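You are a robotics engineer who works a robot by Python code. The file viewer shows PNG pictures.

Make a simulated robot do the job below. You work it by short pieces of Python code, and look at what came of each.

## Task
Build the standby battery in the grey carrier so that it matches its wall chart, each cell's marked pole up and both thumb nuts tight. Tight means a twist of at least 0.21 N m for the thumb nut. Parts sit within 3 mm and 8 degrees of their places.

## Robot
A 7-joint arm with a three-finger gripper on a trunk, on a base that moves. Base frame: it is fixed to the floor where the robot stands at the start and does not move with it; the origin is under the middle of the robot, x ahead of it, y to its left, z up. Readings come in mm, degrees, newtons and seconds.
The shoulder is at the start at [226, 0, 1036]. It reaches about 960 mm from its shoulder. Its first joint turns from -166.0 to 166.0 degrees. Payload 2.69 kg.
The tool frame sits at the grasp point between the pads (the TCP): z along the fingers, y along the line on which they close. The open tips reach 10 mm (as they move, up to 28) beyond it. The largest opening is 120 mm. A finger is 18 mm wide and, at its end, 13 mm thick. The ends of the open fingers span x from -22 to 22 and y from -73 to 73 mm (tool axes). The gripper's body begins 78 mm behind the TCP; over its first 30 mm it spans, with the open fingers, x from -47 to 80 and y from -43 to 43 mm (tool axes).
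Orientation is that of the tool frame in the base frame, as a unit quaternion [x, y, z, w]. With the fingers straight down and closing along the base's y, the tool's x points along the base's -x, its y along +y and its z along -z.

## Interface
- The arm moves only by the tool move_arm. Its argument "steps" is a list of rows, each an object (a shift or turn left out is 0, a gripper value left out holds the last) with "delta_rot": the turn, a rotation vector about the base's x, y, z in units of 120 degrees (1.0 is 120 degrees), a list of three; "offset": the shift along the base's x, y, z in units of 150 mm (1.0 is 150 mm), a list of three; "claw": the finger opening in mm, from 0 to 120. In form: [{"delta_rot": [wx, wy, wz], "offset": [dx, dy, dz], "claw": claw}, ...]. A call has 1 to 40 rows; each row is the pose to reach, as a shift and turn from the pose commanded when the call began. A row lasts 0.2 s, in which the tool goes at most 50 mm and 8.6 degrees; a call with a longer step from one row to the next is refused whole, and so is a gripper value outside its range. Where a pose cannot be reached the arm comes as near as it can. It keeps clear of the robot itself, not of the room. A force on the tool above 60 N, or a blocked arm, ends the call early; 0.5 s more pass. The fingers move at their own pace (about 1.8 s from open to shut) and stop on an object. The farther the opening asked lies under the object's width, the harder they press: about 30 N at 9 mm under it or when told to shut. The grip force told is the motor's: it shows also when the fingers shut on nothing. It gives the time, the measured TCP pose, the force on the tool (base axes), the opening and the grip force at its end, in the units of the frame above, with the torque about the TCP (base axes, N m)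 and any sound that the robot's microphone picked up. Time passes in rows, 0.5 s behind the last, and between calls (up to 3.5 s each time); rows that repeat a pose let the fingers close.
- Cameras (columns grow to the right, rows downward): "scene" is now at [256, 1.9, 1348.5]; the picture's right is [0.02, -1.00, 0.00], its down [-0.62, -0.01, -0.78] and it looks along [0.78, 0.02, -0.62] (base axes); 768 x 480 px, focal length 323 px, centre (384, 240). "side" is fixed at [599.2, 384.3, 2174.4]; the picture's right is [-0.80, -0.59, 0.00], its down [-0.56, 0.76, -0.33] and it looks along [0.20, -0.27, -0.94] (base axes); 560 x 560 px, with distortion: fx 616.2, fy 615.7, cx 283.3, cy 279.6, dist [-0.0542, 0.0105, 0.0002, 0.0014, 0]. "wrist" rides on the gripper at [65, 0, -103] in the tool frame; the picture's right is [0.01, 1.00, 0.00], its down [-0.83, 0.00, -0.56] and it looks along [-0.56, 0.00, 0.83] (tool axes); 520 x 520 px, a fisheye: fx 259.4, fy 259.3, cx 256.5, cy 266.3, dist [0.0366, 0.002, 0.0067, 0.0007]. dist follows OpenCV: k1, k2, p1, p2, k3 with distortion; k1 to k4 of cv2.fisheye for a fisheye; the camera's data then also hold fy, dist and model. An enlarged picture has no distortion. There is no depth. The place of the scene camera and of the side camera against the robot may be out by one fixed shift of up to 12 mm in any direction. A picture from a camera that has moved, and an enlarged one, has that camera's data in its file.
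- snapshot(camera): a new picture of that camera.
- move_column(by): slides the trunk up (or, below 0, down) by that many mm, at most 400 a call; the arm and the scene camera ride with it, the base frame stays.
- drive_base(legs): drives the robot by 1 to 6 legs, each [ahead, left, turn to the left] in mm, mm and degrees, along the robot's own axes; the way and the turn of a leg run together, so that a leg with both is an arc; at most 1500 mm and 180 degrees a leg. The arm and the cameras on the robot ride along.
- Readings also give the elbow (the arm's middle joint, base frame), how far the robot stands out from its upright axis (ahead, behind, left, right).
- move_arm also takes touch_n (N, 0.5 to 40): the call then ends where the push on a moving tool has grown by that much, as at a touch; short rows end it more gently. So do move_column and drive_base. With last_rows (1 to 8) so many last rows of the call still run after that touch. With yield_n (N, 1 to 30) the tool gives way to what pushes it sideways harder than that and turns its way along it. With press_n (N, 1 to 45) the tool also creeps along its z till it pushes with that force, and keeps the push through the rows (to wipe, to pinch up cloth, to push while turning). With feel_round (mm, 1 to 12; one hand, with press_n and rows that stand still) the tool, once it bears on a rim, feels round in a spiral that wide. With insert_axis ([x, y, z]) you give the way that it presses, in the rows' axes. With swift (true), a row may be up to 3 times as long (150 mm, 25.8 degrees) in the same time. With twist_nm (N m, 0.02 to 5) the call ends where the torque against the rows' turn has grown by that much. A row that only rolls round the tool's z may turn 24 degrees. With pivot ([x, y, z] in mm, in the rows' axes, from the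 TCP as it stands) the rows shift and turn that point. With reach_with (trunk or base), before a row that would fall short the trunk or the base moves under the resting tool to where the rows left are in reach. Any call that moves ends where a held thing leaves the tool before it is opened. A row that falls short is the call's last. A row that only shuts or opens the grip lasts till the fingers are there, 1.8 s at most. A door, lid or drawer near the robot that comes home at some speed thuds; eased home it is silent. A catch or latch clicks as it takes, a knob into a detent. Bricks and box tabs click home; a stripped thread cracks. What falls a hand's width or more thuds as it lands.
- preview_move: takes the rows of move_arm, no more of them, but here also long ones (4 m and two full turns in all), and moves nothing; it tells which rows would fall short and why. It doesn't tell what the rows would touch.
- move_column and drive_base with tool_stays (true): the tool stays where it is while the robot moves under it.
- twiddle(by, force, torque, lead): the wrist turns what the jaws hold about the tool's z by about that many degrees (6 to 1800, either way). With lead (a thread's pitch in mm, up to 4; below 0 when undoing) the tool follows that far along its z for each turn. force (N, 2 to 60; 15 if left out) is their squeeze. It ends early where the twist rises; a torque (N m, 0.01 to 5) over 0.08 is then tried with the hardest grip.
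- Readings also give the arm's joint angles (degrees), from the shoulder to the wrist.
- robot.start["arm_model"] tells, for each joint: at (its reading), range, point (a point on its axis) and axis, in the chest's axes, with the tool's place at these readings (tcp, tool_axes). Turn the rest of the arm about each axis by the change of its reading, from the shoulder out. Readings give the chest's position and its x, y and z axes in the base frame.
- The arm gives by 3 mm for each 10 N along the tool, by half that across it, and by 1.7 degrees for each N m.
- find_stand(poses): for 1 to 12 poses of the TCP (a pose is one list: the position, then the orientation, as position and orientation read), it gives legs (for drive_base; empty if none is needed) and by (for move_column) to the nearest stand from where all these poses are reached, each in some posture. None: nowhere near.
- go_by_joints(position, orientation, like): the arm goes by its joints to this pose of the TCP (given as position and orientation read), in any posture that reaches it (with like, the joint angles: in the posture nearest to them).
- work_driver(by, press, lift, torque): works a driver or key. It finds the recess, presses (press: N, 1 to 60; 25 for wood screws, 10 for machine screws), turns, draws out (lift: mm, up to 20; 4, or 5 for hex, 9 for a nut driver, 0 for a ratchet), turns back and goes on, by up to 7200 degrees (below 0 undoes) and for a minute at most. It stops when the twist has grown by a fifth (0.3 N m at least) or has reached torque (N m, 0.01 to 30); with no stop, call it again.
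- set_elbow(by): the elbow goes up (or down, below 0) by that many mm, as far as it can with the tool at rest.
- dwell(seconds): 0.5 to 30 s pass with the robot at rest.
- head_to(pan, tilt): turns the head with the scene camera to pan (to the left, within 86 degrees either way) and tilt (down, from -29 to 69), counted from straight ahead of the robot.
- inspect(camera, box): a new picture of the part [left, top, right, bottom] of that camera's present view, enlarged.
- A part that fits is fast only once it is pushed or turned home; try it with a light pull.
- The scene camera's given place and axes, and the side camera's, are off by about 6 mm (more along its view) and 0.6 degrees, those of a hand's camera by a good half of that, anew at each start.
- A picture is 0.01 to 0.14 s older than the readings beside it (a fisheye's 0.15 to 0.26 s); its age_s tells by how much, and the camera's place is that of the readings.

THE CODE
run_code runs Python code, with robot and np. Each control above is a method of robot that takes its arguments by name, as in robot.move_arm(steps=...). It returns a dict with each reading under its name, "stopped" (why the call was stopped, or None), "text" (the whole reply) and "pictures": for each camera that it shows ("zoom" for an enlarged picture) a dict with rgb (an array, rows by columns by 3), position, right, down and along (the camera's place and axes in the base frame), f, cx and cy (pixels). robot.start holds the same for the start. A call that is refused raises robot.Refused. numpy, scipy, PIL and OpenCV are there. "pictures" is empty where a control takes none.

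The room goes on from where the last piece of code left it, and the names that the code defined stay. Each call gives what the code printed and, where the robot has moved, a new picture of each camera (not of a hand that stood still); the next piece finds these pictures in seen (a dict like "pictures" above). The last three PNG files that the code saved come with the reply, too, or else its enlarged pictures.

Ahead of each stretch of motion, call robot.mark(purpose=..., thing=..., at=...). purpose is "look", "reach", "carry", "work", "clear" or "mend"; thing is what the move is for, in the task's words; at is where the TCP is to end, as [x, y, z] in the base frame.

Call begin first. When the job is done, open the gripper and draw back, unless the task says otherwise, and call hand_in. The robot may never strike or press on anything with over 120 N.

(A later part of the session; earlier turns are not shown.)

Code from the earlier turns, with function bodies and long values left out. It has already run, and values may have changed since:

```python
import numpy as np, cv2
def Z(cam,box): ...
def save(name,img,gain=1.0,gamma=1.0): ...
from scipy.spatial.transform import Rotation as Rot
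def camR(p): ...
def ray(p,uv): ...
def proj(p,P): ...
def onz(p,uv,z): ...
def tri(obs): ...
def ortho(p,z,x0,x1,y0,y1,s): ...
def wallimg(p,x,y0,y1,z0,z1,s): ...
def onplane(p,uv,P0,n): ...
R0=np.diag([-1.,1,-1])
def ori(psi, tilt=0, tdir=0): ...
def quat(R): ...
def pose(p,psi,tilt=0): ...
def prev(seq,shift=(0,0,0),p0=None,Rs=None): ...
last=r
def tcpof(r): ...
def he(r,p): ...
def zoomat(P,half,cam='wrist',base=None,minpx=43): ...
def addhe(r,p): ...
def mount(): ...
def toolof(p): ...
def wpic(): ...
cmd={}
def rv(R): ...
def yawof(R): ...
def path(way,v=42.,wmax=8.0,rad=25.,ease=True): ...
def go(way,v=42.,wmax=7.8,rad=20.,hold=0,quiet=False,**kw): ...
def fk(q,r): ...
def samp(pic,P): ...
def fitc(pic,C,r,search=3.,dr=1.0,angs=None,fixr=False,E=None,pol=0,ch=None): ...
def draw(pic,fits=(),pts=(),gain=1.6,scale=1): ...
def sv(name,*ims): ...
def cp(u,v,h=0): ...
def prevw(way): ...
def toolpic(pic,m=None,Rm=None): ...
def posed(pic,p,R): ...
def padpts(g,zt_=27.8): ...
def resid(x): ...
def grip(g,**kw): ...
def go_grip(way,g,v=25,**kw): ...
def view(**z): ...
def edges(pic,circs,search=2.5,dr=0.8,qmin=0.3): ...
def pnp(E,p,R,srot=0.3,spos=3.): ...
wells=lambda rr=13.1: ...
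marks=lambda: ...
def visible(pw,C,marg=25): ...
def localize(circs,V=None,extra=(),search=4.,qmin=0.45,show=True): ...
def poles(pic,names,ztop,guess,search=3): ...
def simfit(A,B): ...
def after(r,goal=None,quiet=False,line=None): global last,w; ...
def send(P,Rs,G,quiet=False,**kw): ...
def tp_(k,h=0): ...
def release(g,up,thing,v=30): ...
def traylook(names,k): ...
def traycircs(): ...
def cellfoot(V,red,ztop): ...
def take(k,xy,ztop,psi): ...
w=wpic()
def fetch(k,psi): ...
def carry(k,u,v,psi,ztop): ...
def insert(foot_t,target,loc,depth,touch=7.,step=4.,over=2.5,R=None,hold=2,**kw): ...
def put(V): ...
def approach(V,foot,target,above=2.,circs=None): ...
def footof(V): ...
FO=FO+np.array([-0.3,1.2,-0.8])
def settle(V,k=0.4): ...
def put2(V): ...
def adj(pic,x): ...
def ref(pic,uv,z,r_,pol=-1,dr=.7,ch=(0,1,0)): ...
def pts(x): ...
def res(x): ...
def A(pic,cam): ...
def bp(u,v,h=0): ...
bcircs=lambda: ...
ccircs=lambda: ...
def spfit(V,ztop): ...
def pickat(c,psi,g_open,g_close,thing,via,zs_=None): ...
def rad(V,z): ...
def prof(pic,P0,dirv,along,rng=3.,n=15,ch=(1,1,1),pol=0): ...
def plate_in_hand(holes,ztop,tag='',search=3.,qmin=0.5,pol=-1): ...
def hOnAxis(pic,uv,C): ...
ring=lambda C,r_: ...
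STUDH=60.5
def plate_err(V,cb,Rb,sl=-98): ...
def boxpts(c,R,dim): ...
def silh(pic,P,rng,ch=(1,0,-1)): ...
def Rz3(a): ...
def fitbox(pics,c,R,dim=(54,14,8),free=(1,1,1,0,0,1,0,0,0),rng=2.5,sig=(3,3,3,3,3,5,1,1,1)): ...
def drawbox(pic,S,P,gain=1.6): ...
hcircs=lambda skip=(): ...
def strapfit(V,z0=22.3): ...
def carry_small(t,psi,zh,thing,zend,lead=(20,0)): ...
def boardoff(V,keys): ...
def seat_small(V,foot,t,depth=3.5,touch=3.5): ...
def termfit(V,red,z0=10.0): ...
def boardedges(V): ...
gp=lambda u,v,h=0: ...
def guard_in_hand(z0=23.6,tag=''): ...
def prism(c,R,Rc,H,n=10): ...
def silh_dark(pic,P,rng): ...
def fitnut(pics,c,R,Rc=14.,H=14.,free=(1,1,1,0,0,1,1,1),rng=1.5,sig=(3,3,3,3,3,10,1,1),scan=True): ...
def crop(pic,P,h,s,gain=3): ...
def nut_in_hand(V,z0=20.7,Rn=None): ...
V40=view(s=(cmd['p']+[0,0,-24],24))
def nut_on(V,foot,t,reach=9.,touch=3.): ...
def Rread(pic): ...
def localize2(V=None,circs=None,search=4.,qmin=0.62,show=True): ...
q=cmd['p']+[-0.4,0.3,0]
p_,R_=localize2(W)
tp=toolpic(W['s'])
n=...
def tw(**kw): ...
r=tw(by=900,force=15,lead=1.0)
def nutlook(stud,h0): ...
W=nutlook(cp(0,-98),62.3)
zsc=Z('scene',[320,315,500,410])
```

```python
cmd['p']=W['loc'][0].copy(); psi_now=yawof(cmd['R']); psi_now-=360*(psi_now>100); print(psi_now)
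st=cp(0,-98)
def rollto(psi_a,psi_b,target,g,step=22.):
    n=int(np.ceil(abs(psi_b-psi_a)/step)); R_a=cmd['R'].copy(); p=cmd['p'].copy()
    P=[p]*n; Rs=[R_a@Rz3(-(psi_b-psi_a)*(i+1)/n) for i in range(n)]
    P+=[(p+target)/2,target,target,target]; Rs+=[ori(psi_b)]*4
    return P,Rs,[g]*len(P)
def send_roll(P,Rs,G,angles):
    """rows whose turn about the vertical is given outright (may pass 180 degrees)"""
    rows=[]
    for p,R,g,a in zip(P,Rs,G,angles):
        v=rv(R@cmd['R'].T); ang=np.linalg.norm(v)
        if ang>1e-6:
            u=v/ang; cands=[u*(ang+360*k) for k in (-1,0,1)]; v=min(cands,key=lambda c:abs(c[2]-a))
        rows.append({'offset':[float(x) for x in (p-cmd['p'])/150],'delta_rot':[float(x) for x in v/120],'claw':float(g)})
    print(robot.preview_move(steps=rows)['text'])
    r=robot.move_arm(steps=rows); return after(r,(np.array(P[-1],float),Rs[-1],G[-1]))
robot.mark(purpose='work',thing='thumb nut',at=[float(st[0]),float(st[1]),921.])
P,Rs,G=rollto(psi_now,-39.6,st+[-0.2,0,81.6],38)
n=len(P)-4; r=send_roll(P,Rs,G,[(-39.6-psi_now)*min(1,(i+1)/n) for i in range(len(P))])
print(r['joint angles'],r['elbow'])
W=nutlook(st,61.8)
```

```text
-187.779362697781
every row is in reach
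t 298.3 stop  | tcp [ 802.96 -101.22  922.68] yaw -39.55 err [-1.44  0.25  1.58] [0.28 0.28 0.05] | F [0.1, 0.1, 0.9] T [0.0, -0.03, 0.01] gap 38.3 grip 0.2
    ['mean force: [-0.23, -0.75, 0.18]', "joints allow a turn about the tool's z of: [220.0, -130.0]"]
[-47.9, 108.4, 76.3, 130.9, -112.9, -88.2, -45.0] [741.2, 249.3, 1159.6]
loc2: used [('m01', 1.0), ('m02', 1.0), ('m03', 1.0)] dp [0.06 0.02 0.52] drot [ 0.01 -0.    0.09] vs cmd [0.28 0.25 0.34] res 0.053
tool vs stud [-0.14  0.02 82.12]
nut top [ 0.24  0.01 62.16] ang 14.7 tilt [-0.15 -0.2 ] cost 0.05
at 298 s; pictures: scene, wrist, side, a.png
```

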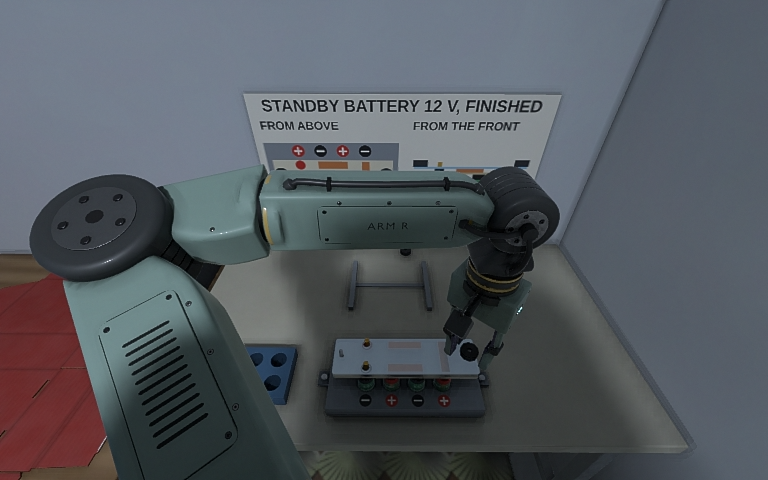

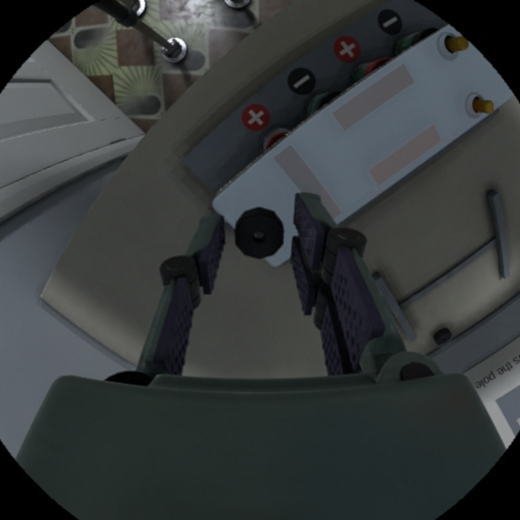

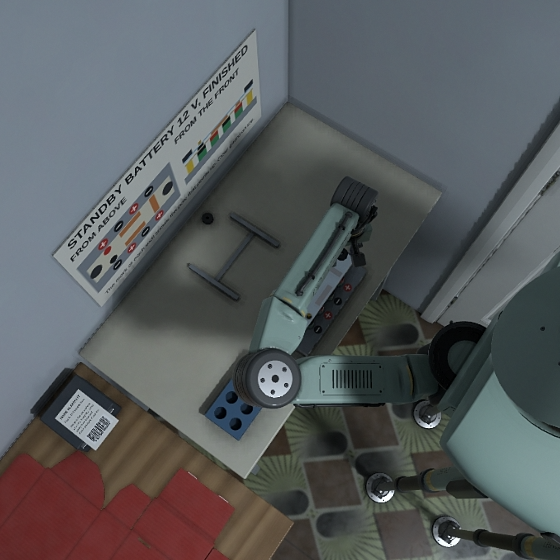

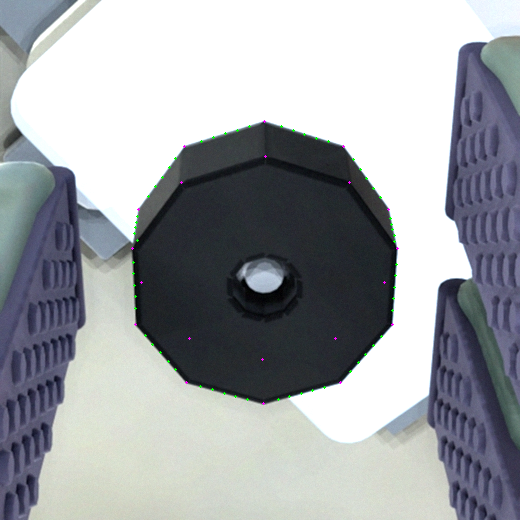

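```python
r=tw(by=450,force=15,torque=0.3,lead=1.0)
cmd['g']=r['finger_gap']
W=nutlook(st,61.2)
zsc=Z('scene',[320,315,500,410]); sv('b.png',draw(zsc,scale=2))
```

```text
t 326.7 stop  | tcp [ 803.25 -101.51  925.12] yaw -129.77 err [0. 0. 0.] [0. 0. 0.] | F [0.2, 0.0, 0.6] T [0.01, -0.04, -0.02] gap 40.5 grip 0.0
    ['mean force: [0.21, 0.01, -0.14]', 'fingers rolled: 450.0', 'strokes: 4']
time: 326.7
position: [804.6, -103.8, 929.2]
orientation: [0.905, 0.425, 0.004, -0.002]
force: [0.2, 0.0, 0.6]
mean force: [0.21, 0.01, -0.14]
ft_torque: [0.01, -0.04, -0.02]
finger_gap: 40.5
grasp_force: 0.0
joint angles: [-38.5, 82.7, 63.9, 131.0, -101.7, -114.8, 36.7]
elbow: [785.2, 217.8, 1008.1]
trunk travel left (down, up): [-616.0, -3.0]
robot x, y, heading: [263.5, 19.0, 0.4]
stands out: [609.0, 306.0, 306.0, 306.0]
chest position: [387.0, 19.3, 1038.8]
chest axes: [[1.0, 0.0046, -0.0001], [-0.0046, 1.0, 0.0], [0.0001, 0.0, 1.0]]
head pan, tilt: [1.1, 38.6]
fingers rolled: 450.0
strokes: 4
loc2: used [('m11', 1.0), ('m12', 1.0), ('m13', 1.0)] dp [1.01 0.01 0.97] drot [0.   0.   0.07] vs cmd [0.04 0.14 0.27] res 0.095
tool vs stud [-0.35 -0.03 86.6 ]
nut top [ 0.14 -0.16 60.9 ] ang -3.5 tilt [0.09 0.14] cost 0.07
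at 327 s; pictures: scene, wrist, side, a.png, b.png
```

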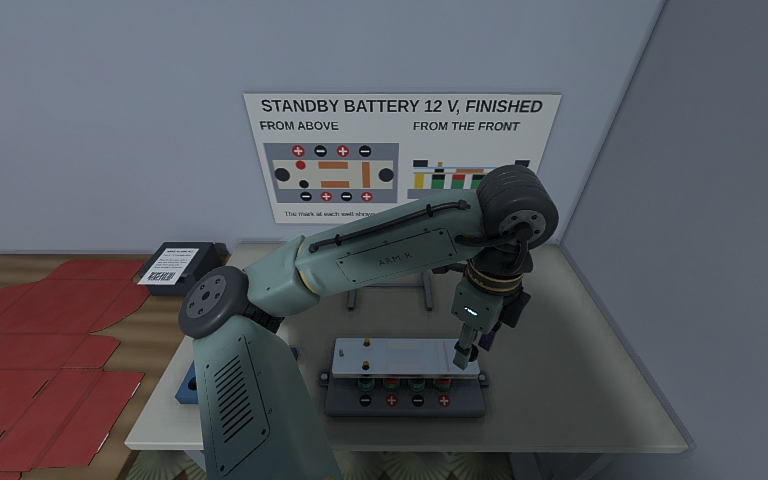

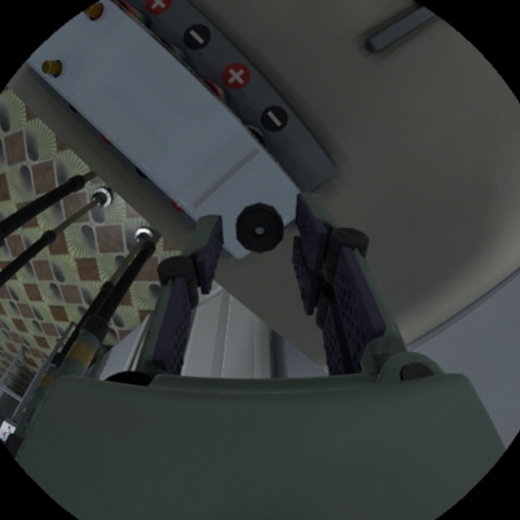

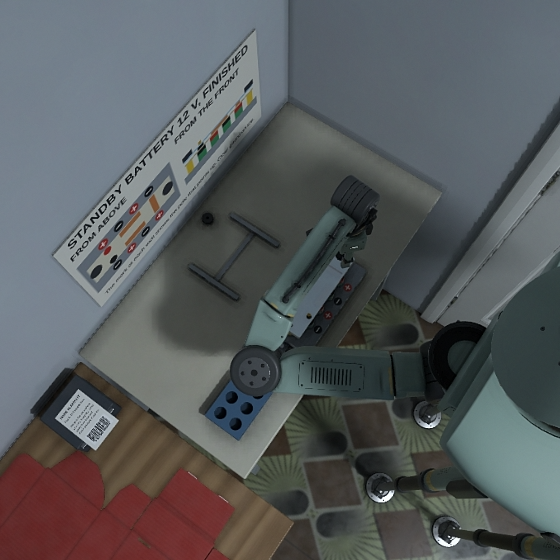

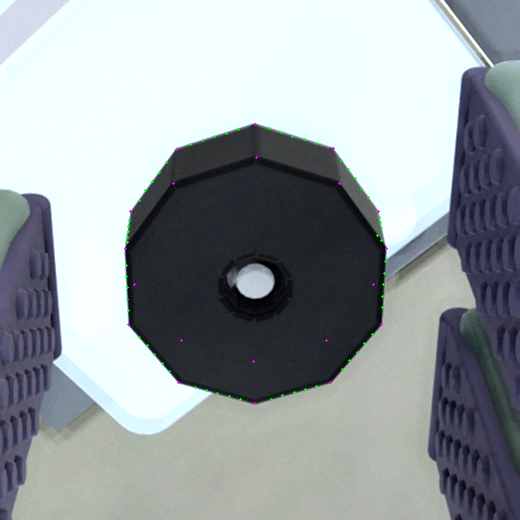

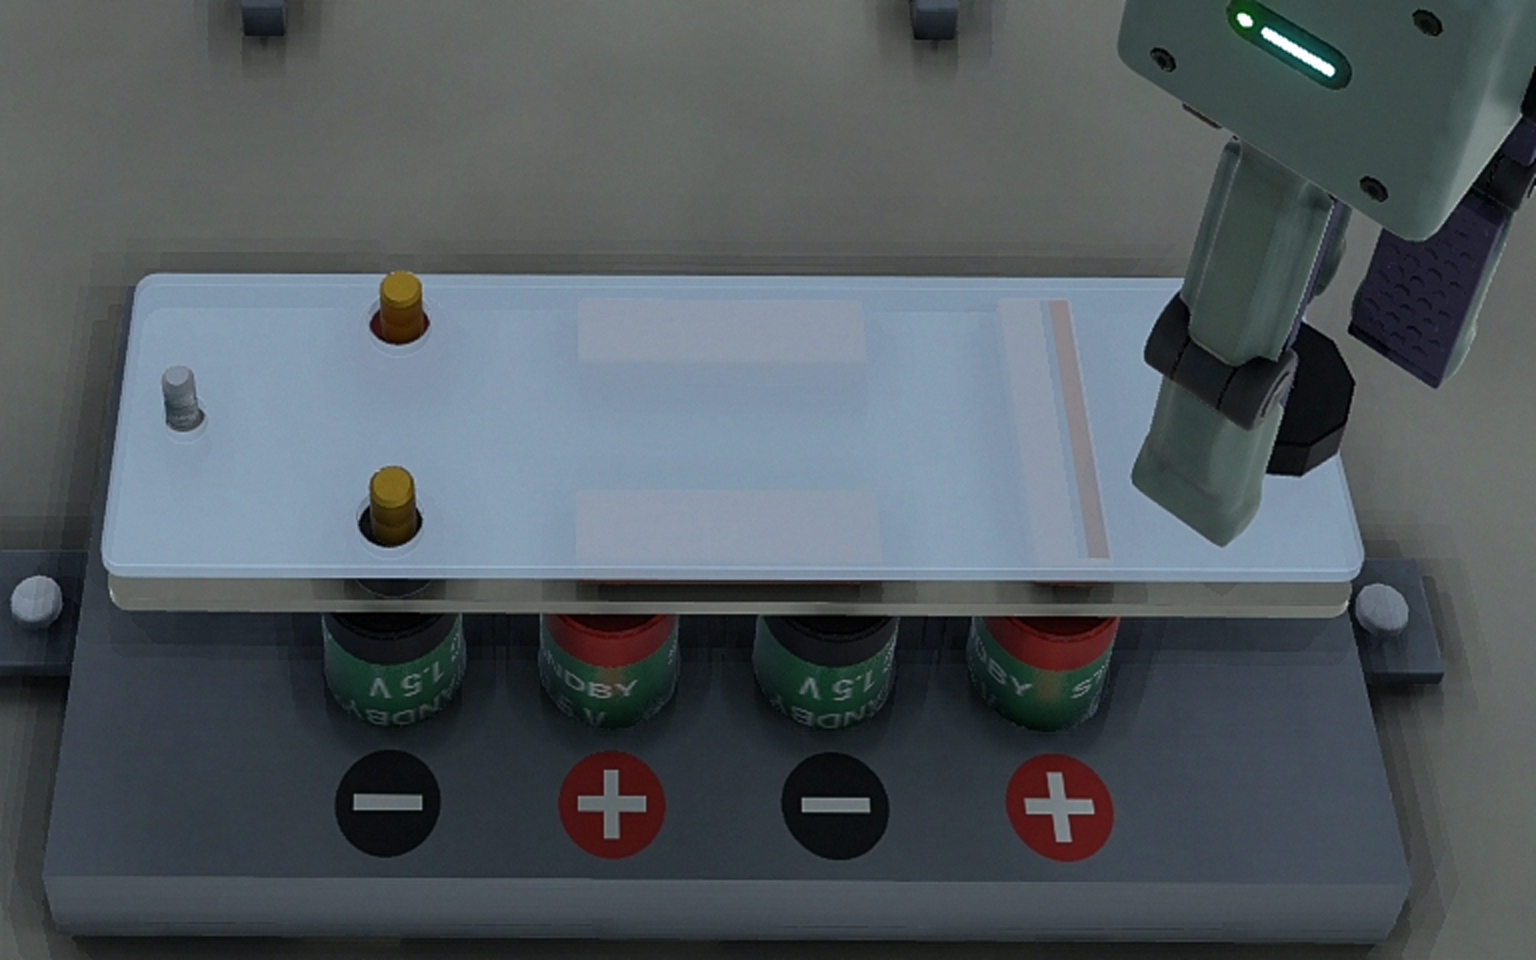

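```python
cmd['p']=W['loc'][0].copy(); cmd['R']=ori(yawof(cmd['R']))
TILT=9.; RT=ori(-0.9,TILT); zt_=RT[:,2]
cN=np.array([1126.5+0.4,-16.06,821.6])-28.8*zt_; print(cN)
p=cmd['p'].copy()
robot.mark(purpose='clear',thing='thumb nut',at=[float(p[0]),float(p[1]),float(p[2]+20)])
send([p+[0,0,8],p+[0,0,20]],[cmd['R']]*2,[40]*2,quiet=True)
robot.mark(purpose='reach',thing='thumb nut by the wall',at=[float(v) for v in cN])
r=go([((p[0]+15,p[1]+4,952),-124,40),(cN+[-45,-6,60],ori(-3,TILT),40),(cN+[-10,0,30],RT,40)],hold=2)
print(r['stands out'],r['joint angles'],r['elbow'],'front at x',262.5+r['stands out'][0])
V41=view(s=(np.array([1126.5,-16,825]),26))
q=posed(V41['s'],cmd['p'],Rread(w)); n=fitnut([q],np.array([1126.5,-16.06,828.9]),Rz3(17.3),14,9.6,free=(1,1,1,0,0,1,0,0),rng=2.5,sig=(3,3,1,1,1,10,1,1),scan=False); print(n['c'],n['ang'],n['cost'])
sv('a.png',drawbox(q,n['SS'][0],n['P'],gain=2.5)); sv('b.png',draw(Z('side',[170,90,330,250]),gain=1.8))
```

```text
[1122.39  -16.06  850.05]
t 332.0 stop  | tcp [1111.67  -14.15  878.79] yaw -0.95 err [-0.72  1.91 -1.25] [-0.07  0.56 -0.05] | F [0.6, 0.6, 0.4] T [0.0, -0.02, 0.0] gap 40.5 grip 0.1
    ['mean force: [0.43, -0.18, -0.52]', "joints allow a turn about the tool's z of: [210.0, -130.0]"]
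[886.0, 306.0, 306.0, 306.0] [-36.3, 97.3, 87.1, 79.7, -90.9, -87.9, -42.6] [793.2, 208.5, 1086.4] front at x 1148.5
[1127.49  -17.94  827.96] 0.6307722970487006 0.19660457996779435
at 332 s; pictures: scene, wrist, side, a.png, b.png
```

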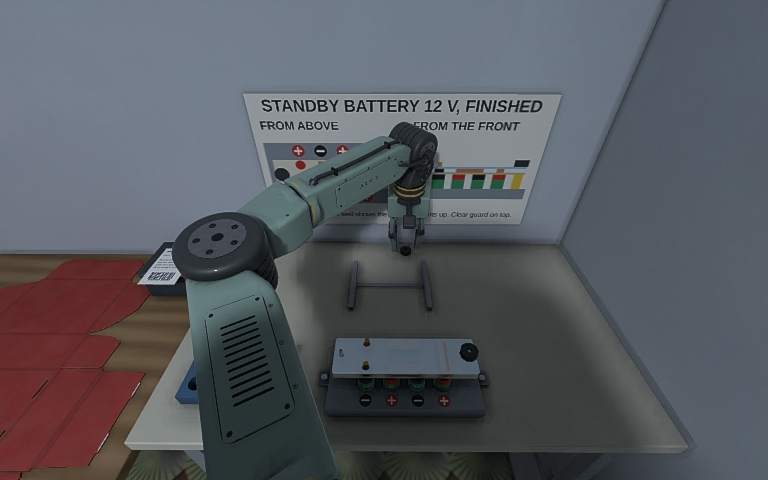

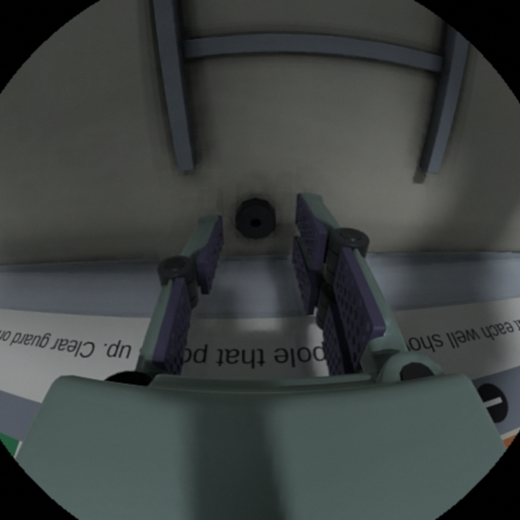

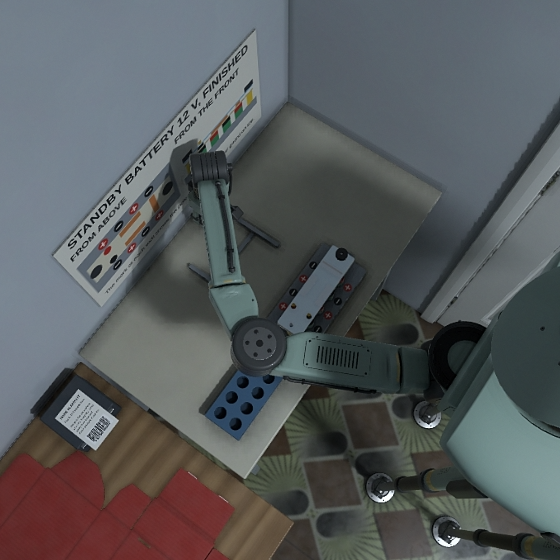

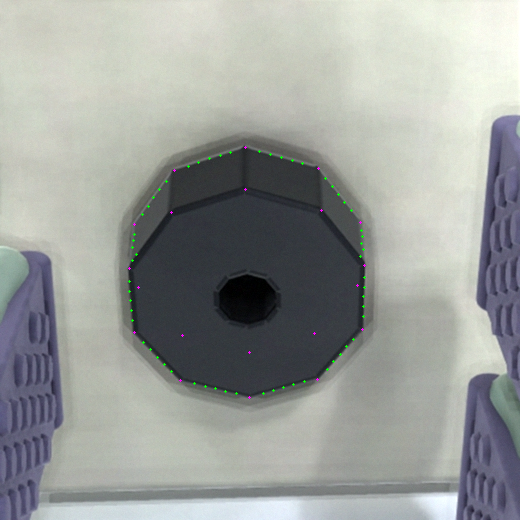

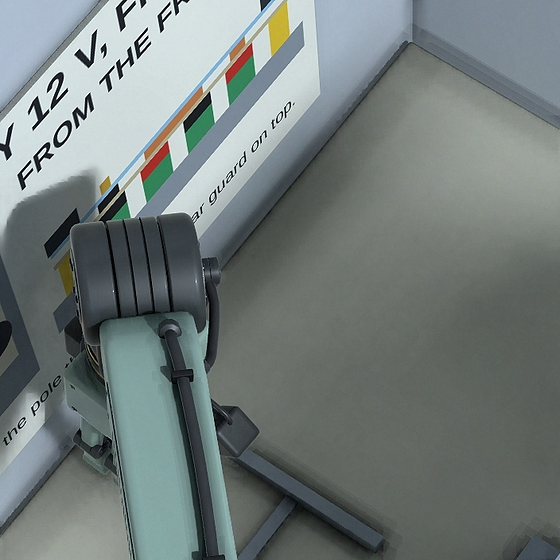

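```python
c=cN+[0.2,-1.0,-0.3]
r=go_grip([(c+[-2,0,14],RT,40),(c,RT,40)],19,v=14)
print(r['stands out'])
V42=view(s=(c+24*zt_,26))
Rn=cmd['R'].T@Rz3(17.9)   # the nut's axes in the tool frame while it stands on the table
c_t=cmd['R'].T@(np.array([1127.0,-17.0,828.6])-cmd['p'])
tp=toolpic(V42['s']); n=fitnut([tp],c_t,Rn,14.0,9.6,free=(1,1,1,1,1,1,0,0),rng=1.5,sig=(3,3,.8,1,1,10,1,1),scan=False); print(c_t,n['c'],n['ang'],n['tilt'],n['cost'])
sv('a.png',drawbox(tp,n['SS'][0],n['P'],gain=2.5))
```

```text
t 334.5 stop  | tcp [1121.44  -17.43  847.92] yaw -0.87 err [-1.15 -0.37 -1.83] [-0.22  0.6   0.01] | F [0.2, -0.3, -1.0] T [-0.03, 0.02, 0.01] gap 27.0 grip 23.4
    ['mean force: [0.08, -0.32, -0.03]', "joints allow a turn about the tool's z of: [210.0, -130.0]"]
[896.0, 306.0, 306.0, 306.0]
[-1.04  0.08 21.57] [ 1.55  0.5  15.61] -0.06708674485529542 [-0.48 -4.92] 0.515622103531218
at 335 s; pictures: scene, wrist, side, a.png
```

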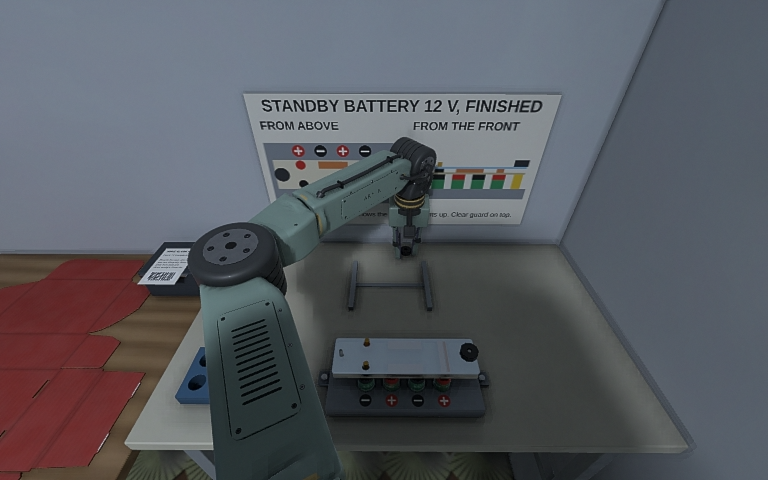

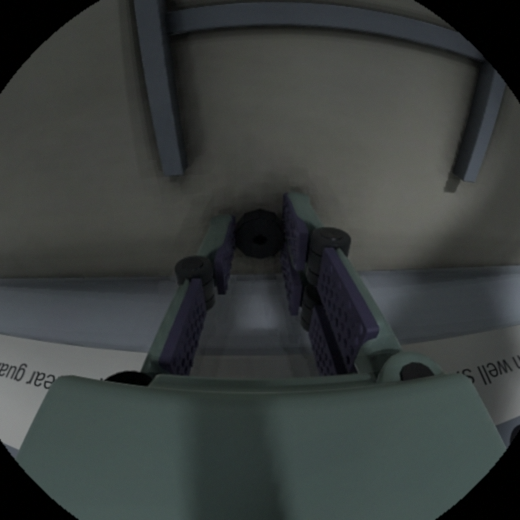

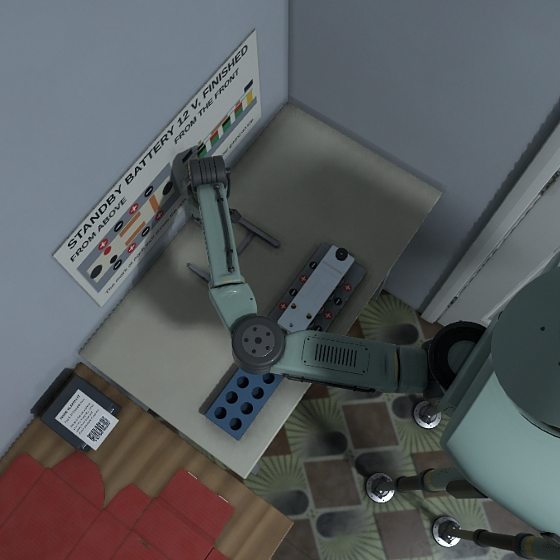

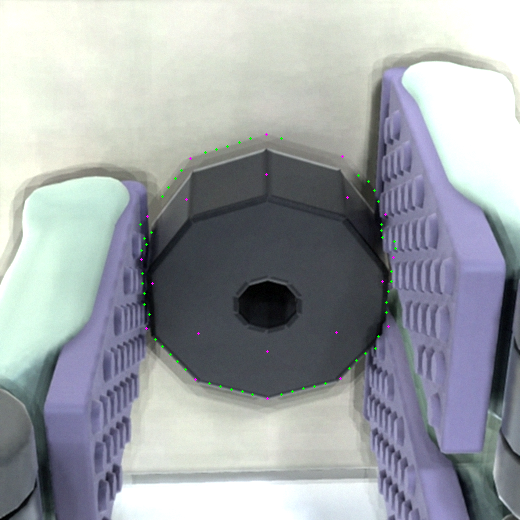

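```python
stL=cp(0,98); dn=RT.T@[0,0,-1.]; top_t=np.array([-1.3,0.1,21.0]); foot2=top_t+13.6*dn
h=stL+[0,0,STUDH+5.5]-RT@foot2; p=cmd['p'].copy(); print(h)
robot.mark(purpose='carry',thing='thumb nut',at=[float(h[0]),float(h[1]),925.])
r=go([(p+[-3,0,25],None,None),((p[0]-50,p[1]+16,950),None,None),(h+[18,-6,22],None,None),(h+[0,0,13],None,None),(h,None,None)],v=34,rad=13,hold=4)
V43=view(s=(cmd['p']+24*zt_,26)); p_,R_=localize2(V43)
Rn=R_.T@Rz3(17.9)
def nutpose(V,c0,Rn):
    tp=toolpic(V['s']); n=fitnut([tp],c0,Rn,14.0,9.6,free=(1,1,1,1,1,1,0,0),rng=1.0,sig=(3,3,1.5,2,2,10,1,1),scan=False)
    ax=Rot.from_rotvec(np.radians([*n['tilt'],0])).as_matrix()@Rn[:,2]
    print('nut top',n['c'],'ang %.1f'%n['ang'],'tilt',n['tilt'],'cost %.2f'%n['cost'],'axis in base',V['loc'][1]@ax*57.3)
    return n,ax,drawbox(tp,n['SS'][0],n['P'],gain=2.5)
n,ax,im=nutpose(V43,top_t,Rn); foot2=n['c']-13.6*ax; print('foot',foot2,'vs tip',p_+R_@foot2-stL-[0,0,STUDH])
sv('a.png',im); zsc=Z('scene',[300,300,400,390]); sv('b.png',draw(zsc,gain=2))
```

```text
[795.42  94.39 939.64]
t 338.2 stop  | tcp [795.86  96.32 937.88] yaw -0.89 err [ 0.44  1.93 -1.76] [-0.27  0.58 -0.01] | F [1.0, 0.3, -0.3] T [0.03, 0.0, -0.02] gap 27.0 grip 23.3
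    ['mean force: [0.23, 0.31, -0.19]', "joints allow a turn about the tool's z of: [230.0, -110.0]"]
loc2: used [('m00', 1.0), ('m01', 1.0), ('m02', 1.0), ('m03', 1.0)] dp [-0.67  1.92 -2.09] drot [-0.01  0.    0.01] vs cmd [-0.24  0.5   0.19] res 0.046
nut top [-1.92  0.52 19.48] ang 0.5 tilt [-0.81  0.92] cost 0.32 axis in base [ 0.91 -0.81 57.29]
foot [ 0.31  0.74 32.9 ] vs tip [-0.67  2.46  4.96]
at 338 s; pictures: scene, wrist, side, a.png, b.png
```

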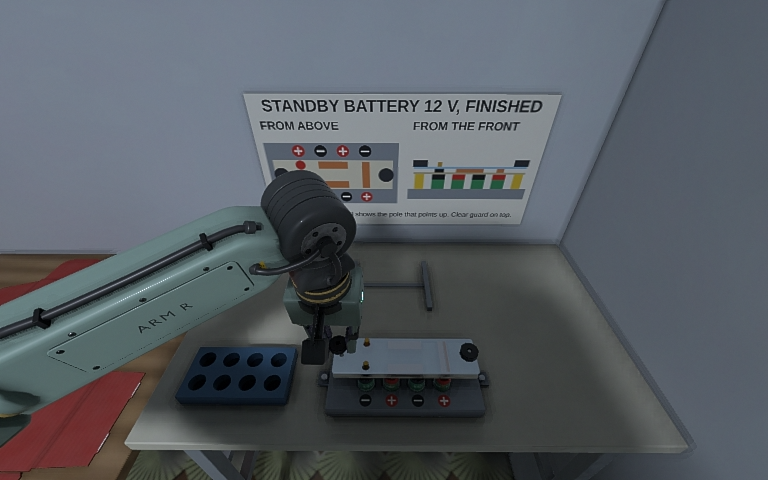

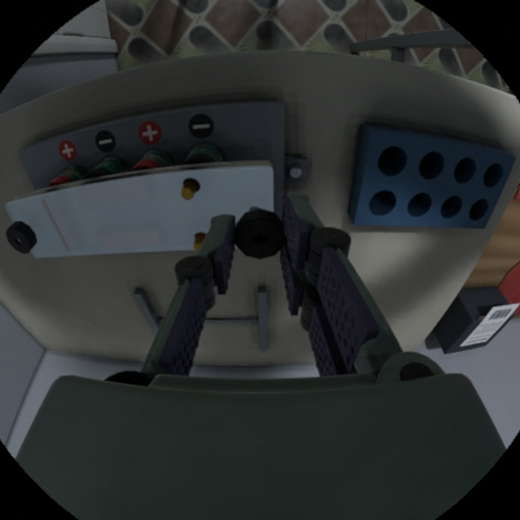

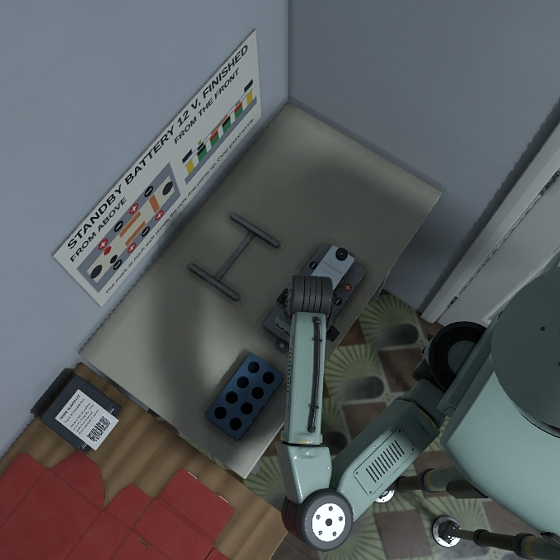

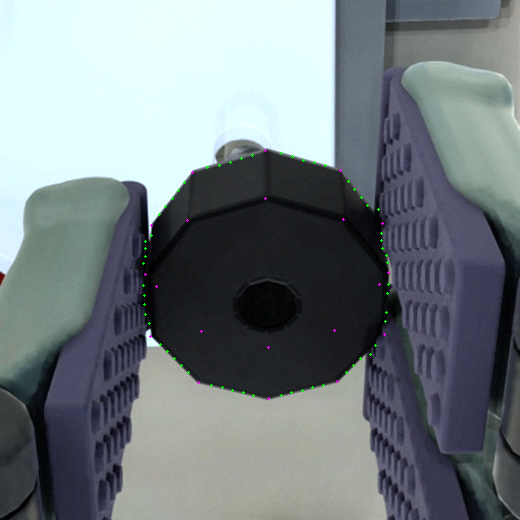

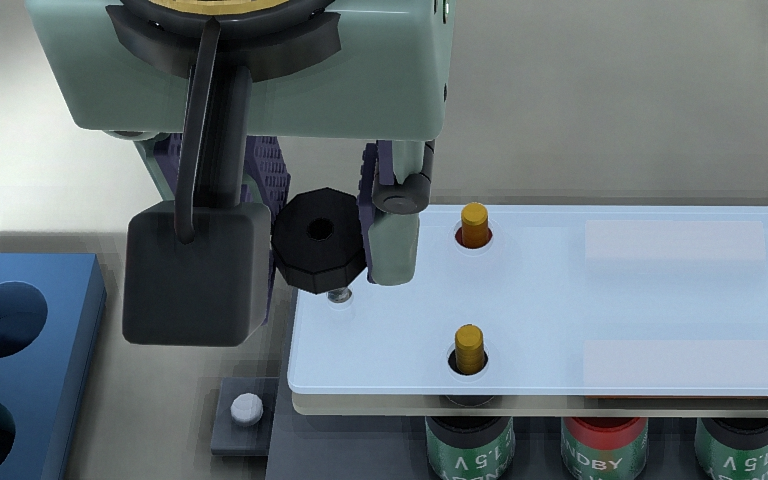

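```python
foot2=np.array([0.25,0.62,33.0])
q=cmd['p']+[0.4,-1.7,-3.0]
r=send([q+[0,0,1.5],q,q,q,q],[cmd['R']]*5,[19]*5)
V44=view(s=(cmd['p']+24*zt_,26)); p_,R_=localize2(V44); print('foot vs tip',p_+R_@foot2-stL-[0,0,STUDH])
n,ax,im=nutpose(V44,np.array([-1.9,0.5,19.6]),R_.T@Rz3(17.9)); sv('a.png',im)
```

```text
t 339.3 stop  | tcp [794.4   92.63 934.89] yaw -0.93 err [-1.42 -0.06 -1.75] [-0.11  0.65 -0.03] | F [0.0, 0.1, 0.5] T [-0.02, 0.03, 0.01] gap 27.0 grip 22.9
    ['mean force: [-0.15, -0.01, -0.07]', "joints allow a turn about the tool's z of: [230.0, -110.0]"]
loc2: used [('m00', 1.0), ('m01', 1.0), ('m02', 1.0), ('m03', 1.0)] dp [-0.81  0.12 -1.39] drot [-0.02  0.    0.06] vs cmd [-0.09  0.56  0.22] res 0.047
foot vs tip [-0.38 -1.07  2.57]
nut top [-1.84  0.46 19.39] ang 0.7 tilt [-1.43  0.88] cost 0.35 axis in base [ 0.87 -1.42 57.28]
at 339 s; pictures: scene, wrist, side, a.png
```

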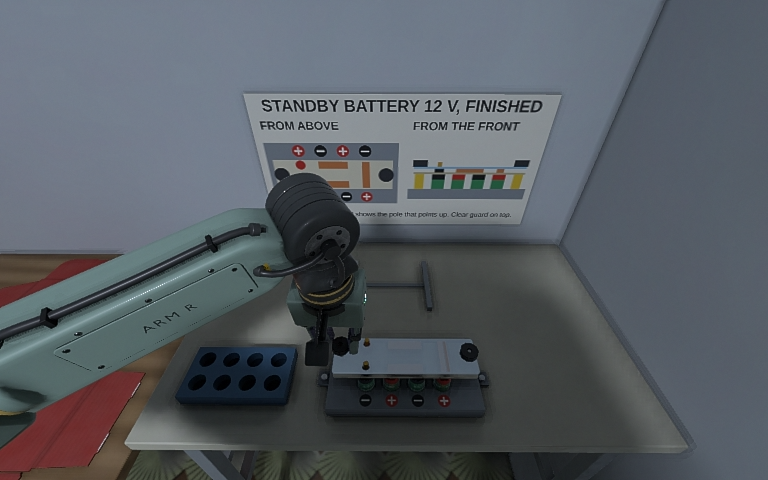

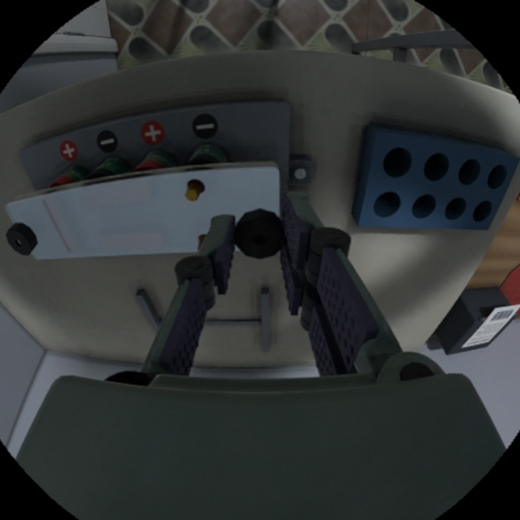

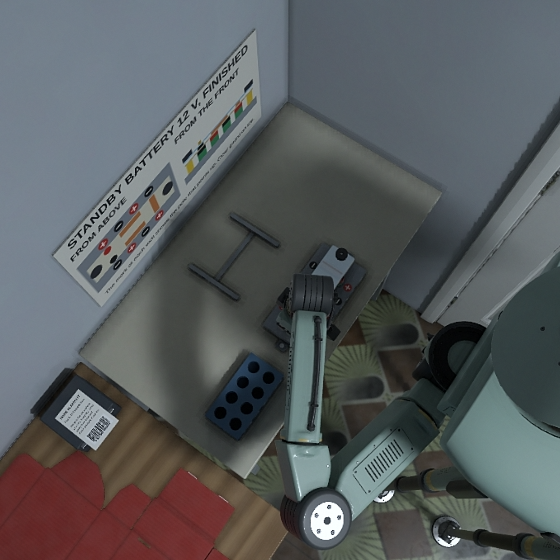

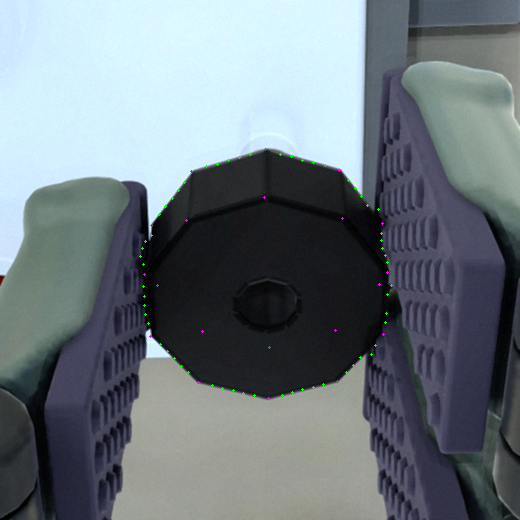

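```python
p0=cmd['p']+[0.25,0.95,0]
P=[p0-[0,0,z] for z in (0.3,1.3,2.4,3.6,5,7,9,10.5,11.6,12.3,12.6,12.6,12.6)]
r=send(P,[cmd['R']]*len(P),[19]*len(P),touch_n=6)
V45=view(s=(cmd['p']+24*zt_,26)); p_,R_=localize2(V45)
n,ax,im=nutpose(V45,np.array([-1.9,0.5,19.6]),R_.T@Rz3(17.9)); print('nut top vs stud',p_+R_@n['c']-stL); sv('a.png',im)
zsc=Z('scene',[300,300,400,390]); sv('b.png',draw(zsc,gain=2))
```

```text
t 342.0 stop stopped in row 11: the force on the tool changed by as much  | tcp [795.98  93.55 923.54] yaw -0.88 err [-0.09 -0.1  -0.5 ] [-0.25  0.57  0.  ] | F [-0.1, 0.2, -2.9] T [-0.02, 0.01, 0.03] gap 27.0 grip 23.3
    ["joints allow a turn about the tool's z of: [230.0, -120.0]"]
loc2: used [('m00', 1.0), ('m01', 1.0), ('m02', 1.0), ('m03', 1.0)] dp [-0.61  0.32 -0.1 ] drot [-0.15  0.    0.02] vs cmd [-0.35  0.49  0.21] res 0.042
nut top [-1.78  0.52 19.66] ang 0.8 tilt [-0.71  0.21] cost 0.35 axis in base [ 0.21 -0.71 57.3 ]
nut top vs stud [ 0.15 -0.11 65.25]
at 342 s; pictures: scene, wrist, side, a.png, b.png
```

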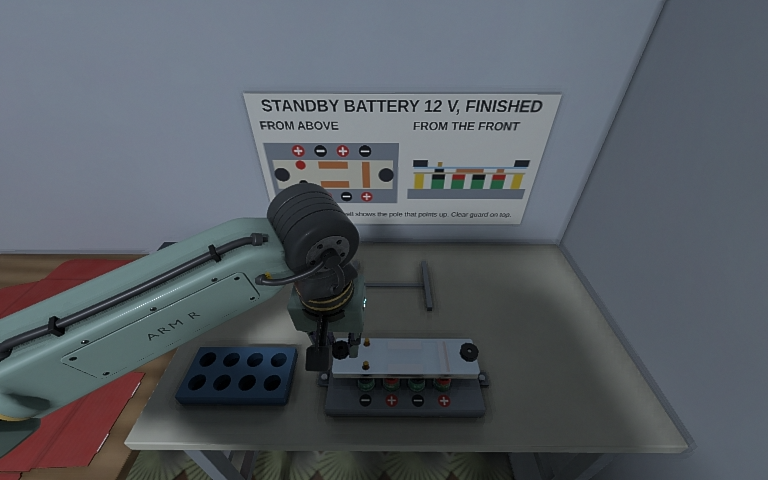

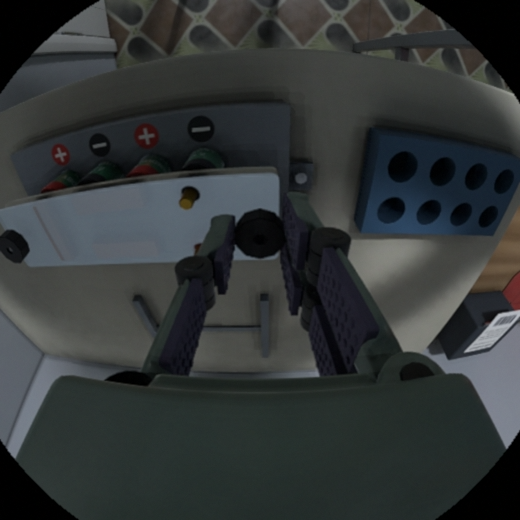

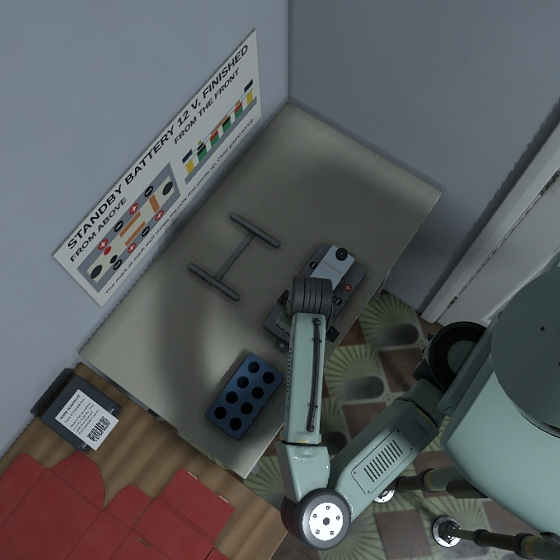

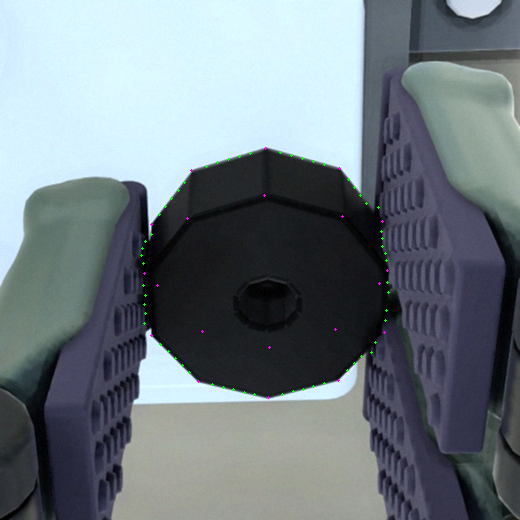

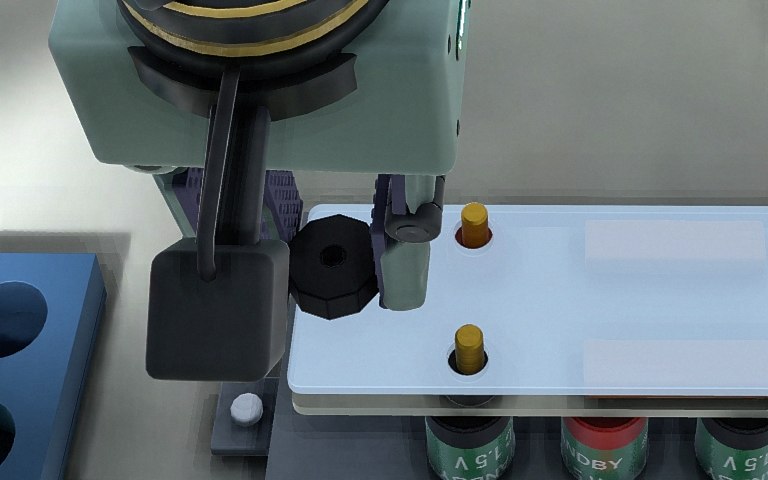

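```python
cmd['p']=cmd['p']+[-0.65,0.25,-0.5]   # steady offset seen by the wrist camera
robot.mark(purpose='work',thing='thumb nut',at=[float(stL[0]),float(stL[1]),921.])
p0=cmd['p'].copy(); pE=stL+[0,0,84.6]; N=11
P=[p0]; Rs=[cmd['R']]; G=[38]
for i in range(1,N+1):
    s=i/N; s2=min(1,s*1.6); P.append(p0+(pE-p0)*s2); Rs.append(ori(-0.9+(72.5+0.9)*s,TILT*(1-s2))); G.append(38)
P+=[pE]*2; Rs+=[Rs[-1]]*2; G+=[38]*2
r=send(P,Rs,G)
print(r['joint angles'])
W=nutlook(stL,64.6)
```

```text
t 345.6 stop  | tcp [799.89  93.32 928.26] yaw 72.62 err [-0.1  -1.15  4.16] [-0.6   0.14  0.12] | F [1.2, 1.0, 0.6] T [0.0, 0.01, 0.01] gap 37.9 grip 0.0
    ['mean force: [0.13, -0.42, 0.0]', "joints allow a turn about the tool's z of: [300.0, -30.0]"]
[-84.2, 107.8, 73.5, 133.6, -114.5, -88.9, -124.2]
loc2: used [('m00', 1.0), ('m01', 1.0)] dp [-0.67 -0.07  3.47] drot [ 0. -0.  0.] vs cmd [-0.4   0.09  0.32] res 0.044
tool vs stud [-0.67 -0.07 88.07]
nut top [-0.38  0.26 65.03] ang -16.8 tilt [ 0.15 -0.2 ] cost 0.08
at 346 s; pictures: scene, wrist, side, a.png
```

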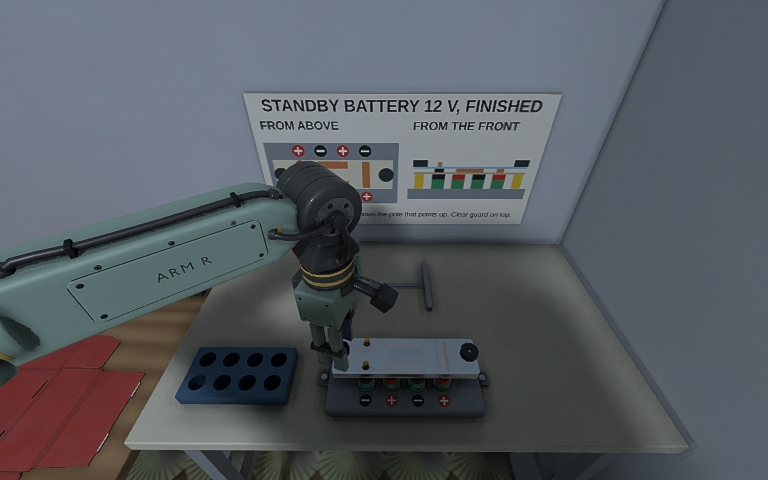

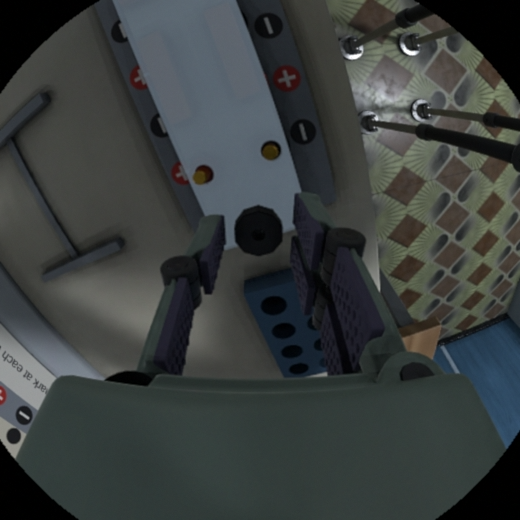

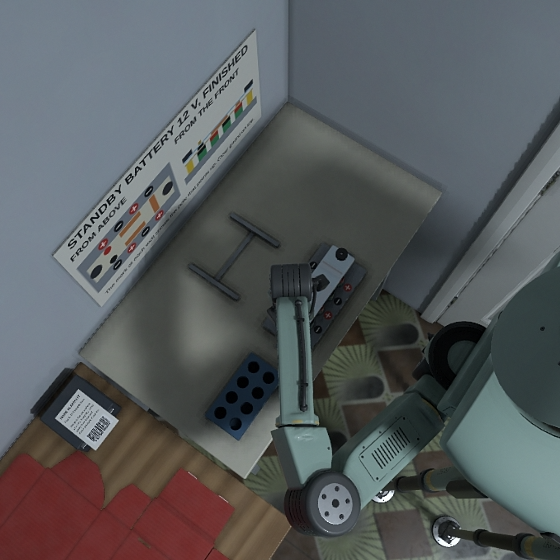

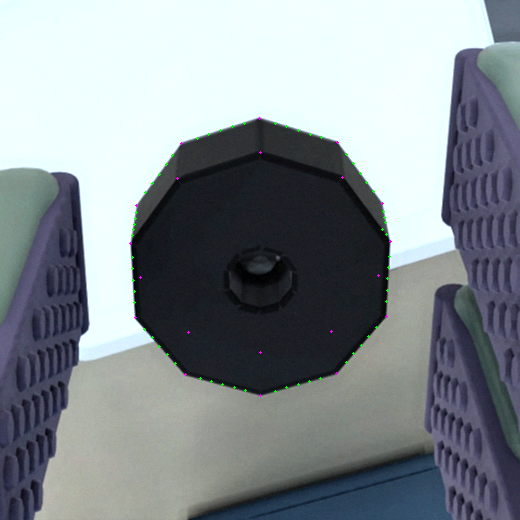

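```python
cmd['p']=W['loc'][0].copy()
q=stL+[-0.2,0,85.0]
r=send([(cmd['p']+q)/2,q],[cmd['R']]*2,[38]*2)
r=tw(by=1620,force=15,torque=0.07,lead=1.0)
cmd['g']=r['finger_gap']
W=nutlook(stL,61.3)
zsc=Z('scene',[320,315,500,410]); sv('b.png',draw(zsc,scale=2))
```

```text
t 346.3 stop  | tcp [799.66  93.4  924.79] yaw 72.55 err [-0.13 -1.07  0.29] [-0.46  0.1   0.05] | F [0.5, 0.2, 0.6] T [0.05, 0.03, -0.01] gap 37.9 grip 0.0
    ["joints allow a turn about the tool's z of: [300.0, -30.0]"]
t 406.4 stop the grip shut on nothing | tcp [799.1   94.87 931.37] yaw -27.28 err [0. 0. 0.] [0. 0. 0.] | F [-0.6, -0.1, -1.3] T [0.0, 0.0, 0.06] gap 0.1 grip 24.5
    ['mean force: [-0.12, -0.05, 0.07]', 'fingers rolled: 820.0', 'strokes: 5', 'stopped: the grip shut on nothing']
time: 406.4
position: [800.8, 93.2, 934.6]
orientation: [0.235, 0.972, -0.006, 0.007]
force: [-0.6, -0.1, -1.3]
mean force: [-0.12, -0.05, 0.07]
ft_torque: [0.0, 0.0, 0.06]
finger_gap: 0.1
grasp_force: 24.5
joint angles: [-82.5, 100.2, 70.0, 134.0, -111.4, -95.8, -27.1]
elbow: [565.3, 364.5, 1114.0]
trunk travel left (down, up): [-616.0, -3.0]
robot x, y, heading: [263.5, 19.0, 0.4]
stands out: [589.0, 306.0, 415.0, 306.0]
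chest position: [386.9, 19.3, 1038.9]
chest axes: [[1.0, 0.0046, 0.0], [-0.0046, 1.0, 0.0], [0.0, 0.0, 1.0]]
head pan, tilt: [1.1, 38.6]
fingers rolled: 820.0
strokes: 5
stopped: the grip shut on nothing
loc2: used [('m00', 1.0), ('m01', 1.0), ('m02', 1.0), ('m03', 1.0)] dp [ 0.34 -0.28 -0.82] drot [-0.12 -0.    0.02] vs cmd [-0.11 -0.05  0.22] res 0.038
tool vs stud [-0.55  0.11 91.05]
nut top [-0.42 -0.02 64.5 ] ang -5.3 tilt [ 0.52 -1.94] cost 0.29
at 406 s; pictures: scene, wrist, side, a.png, b.png
```

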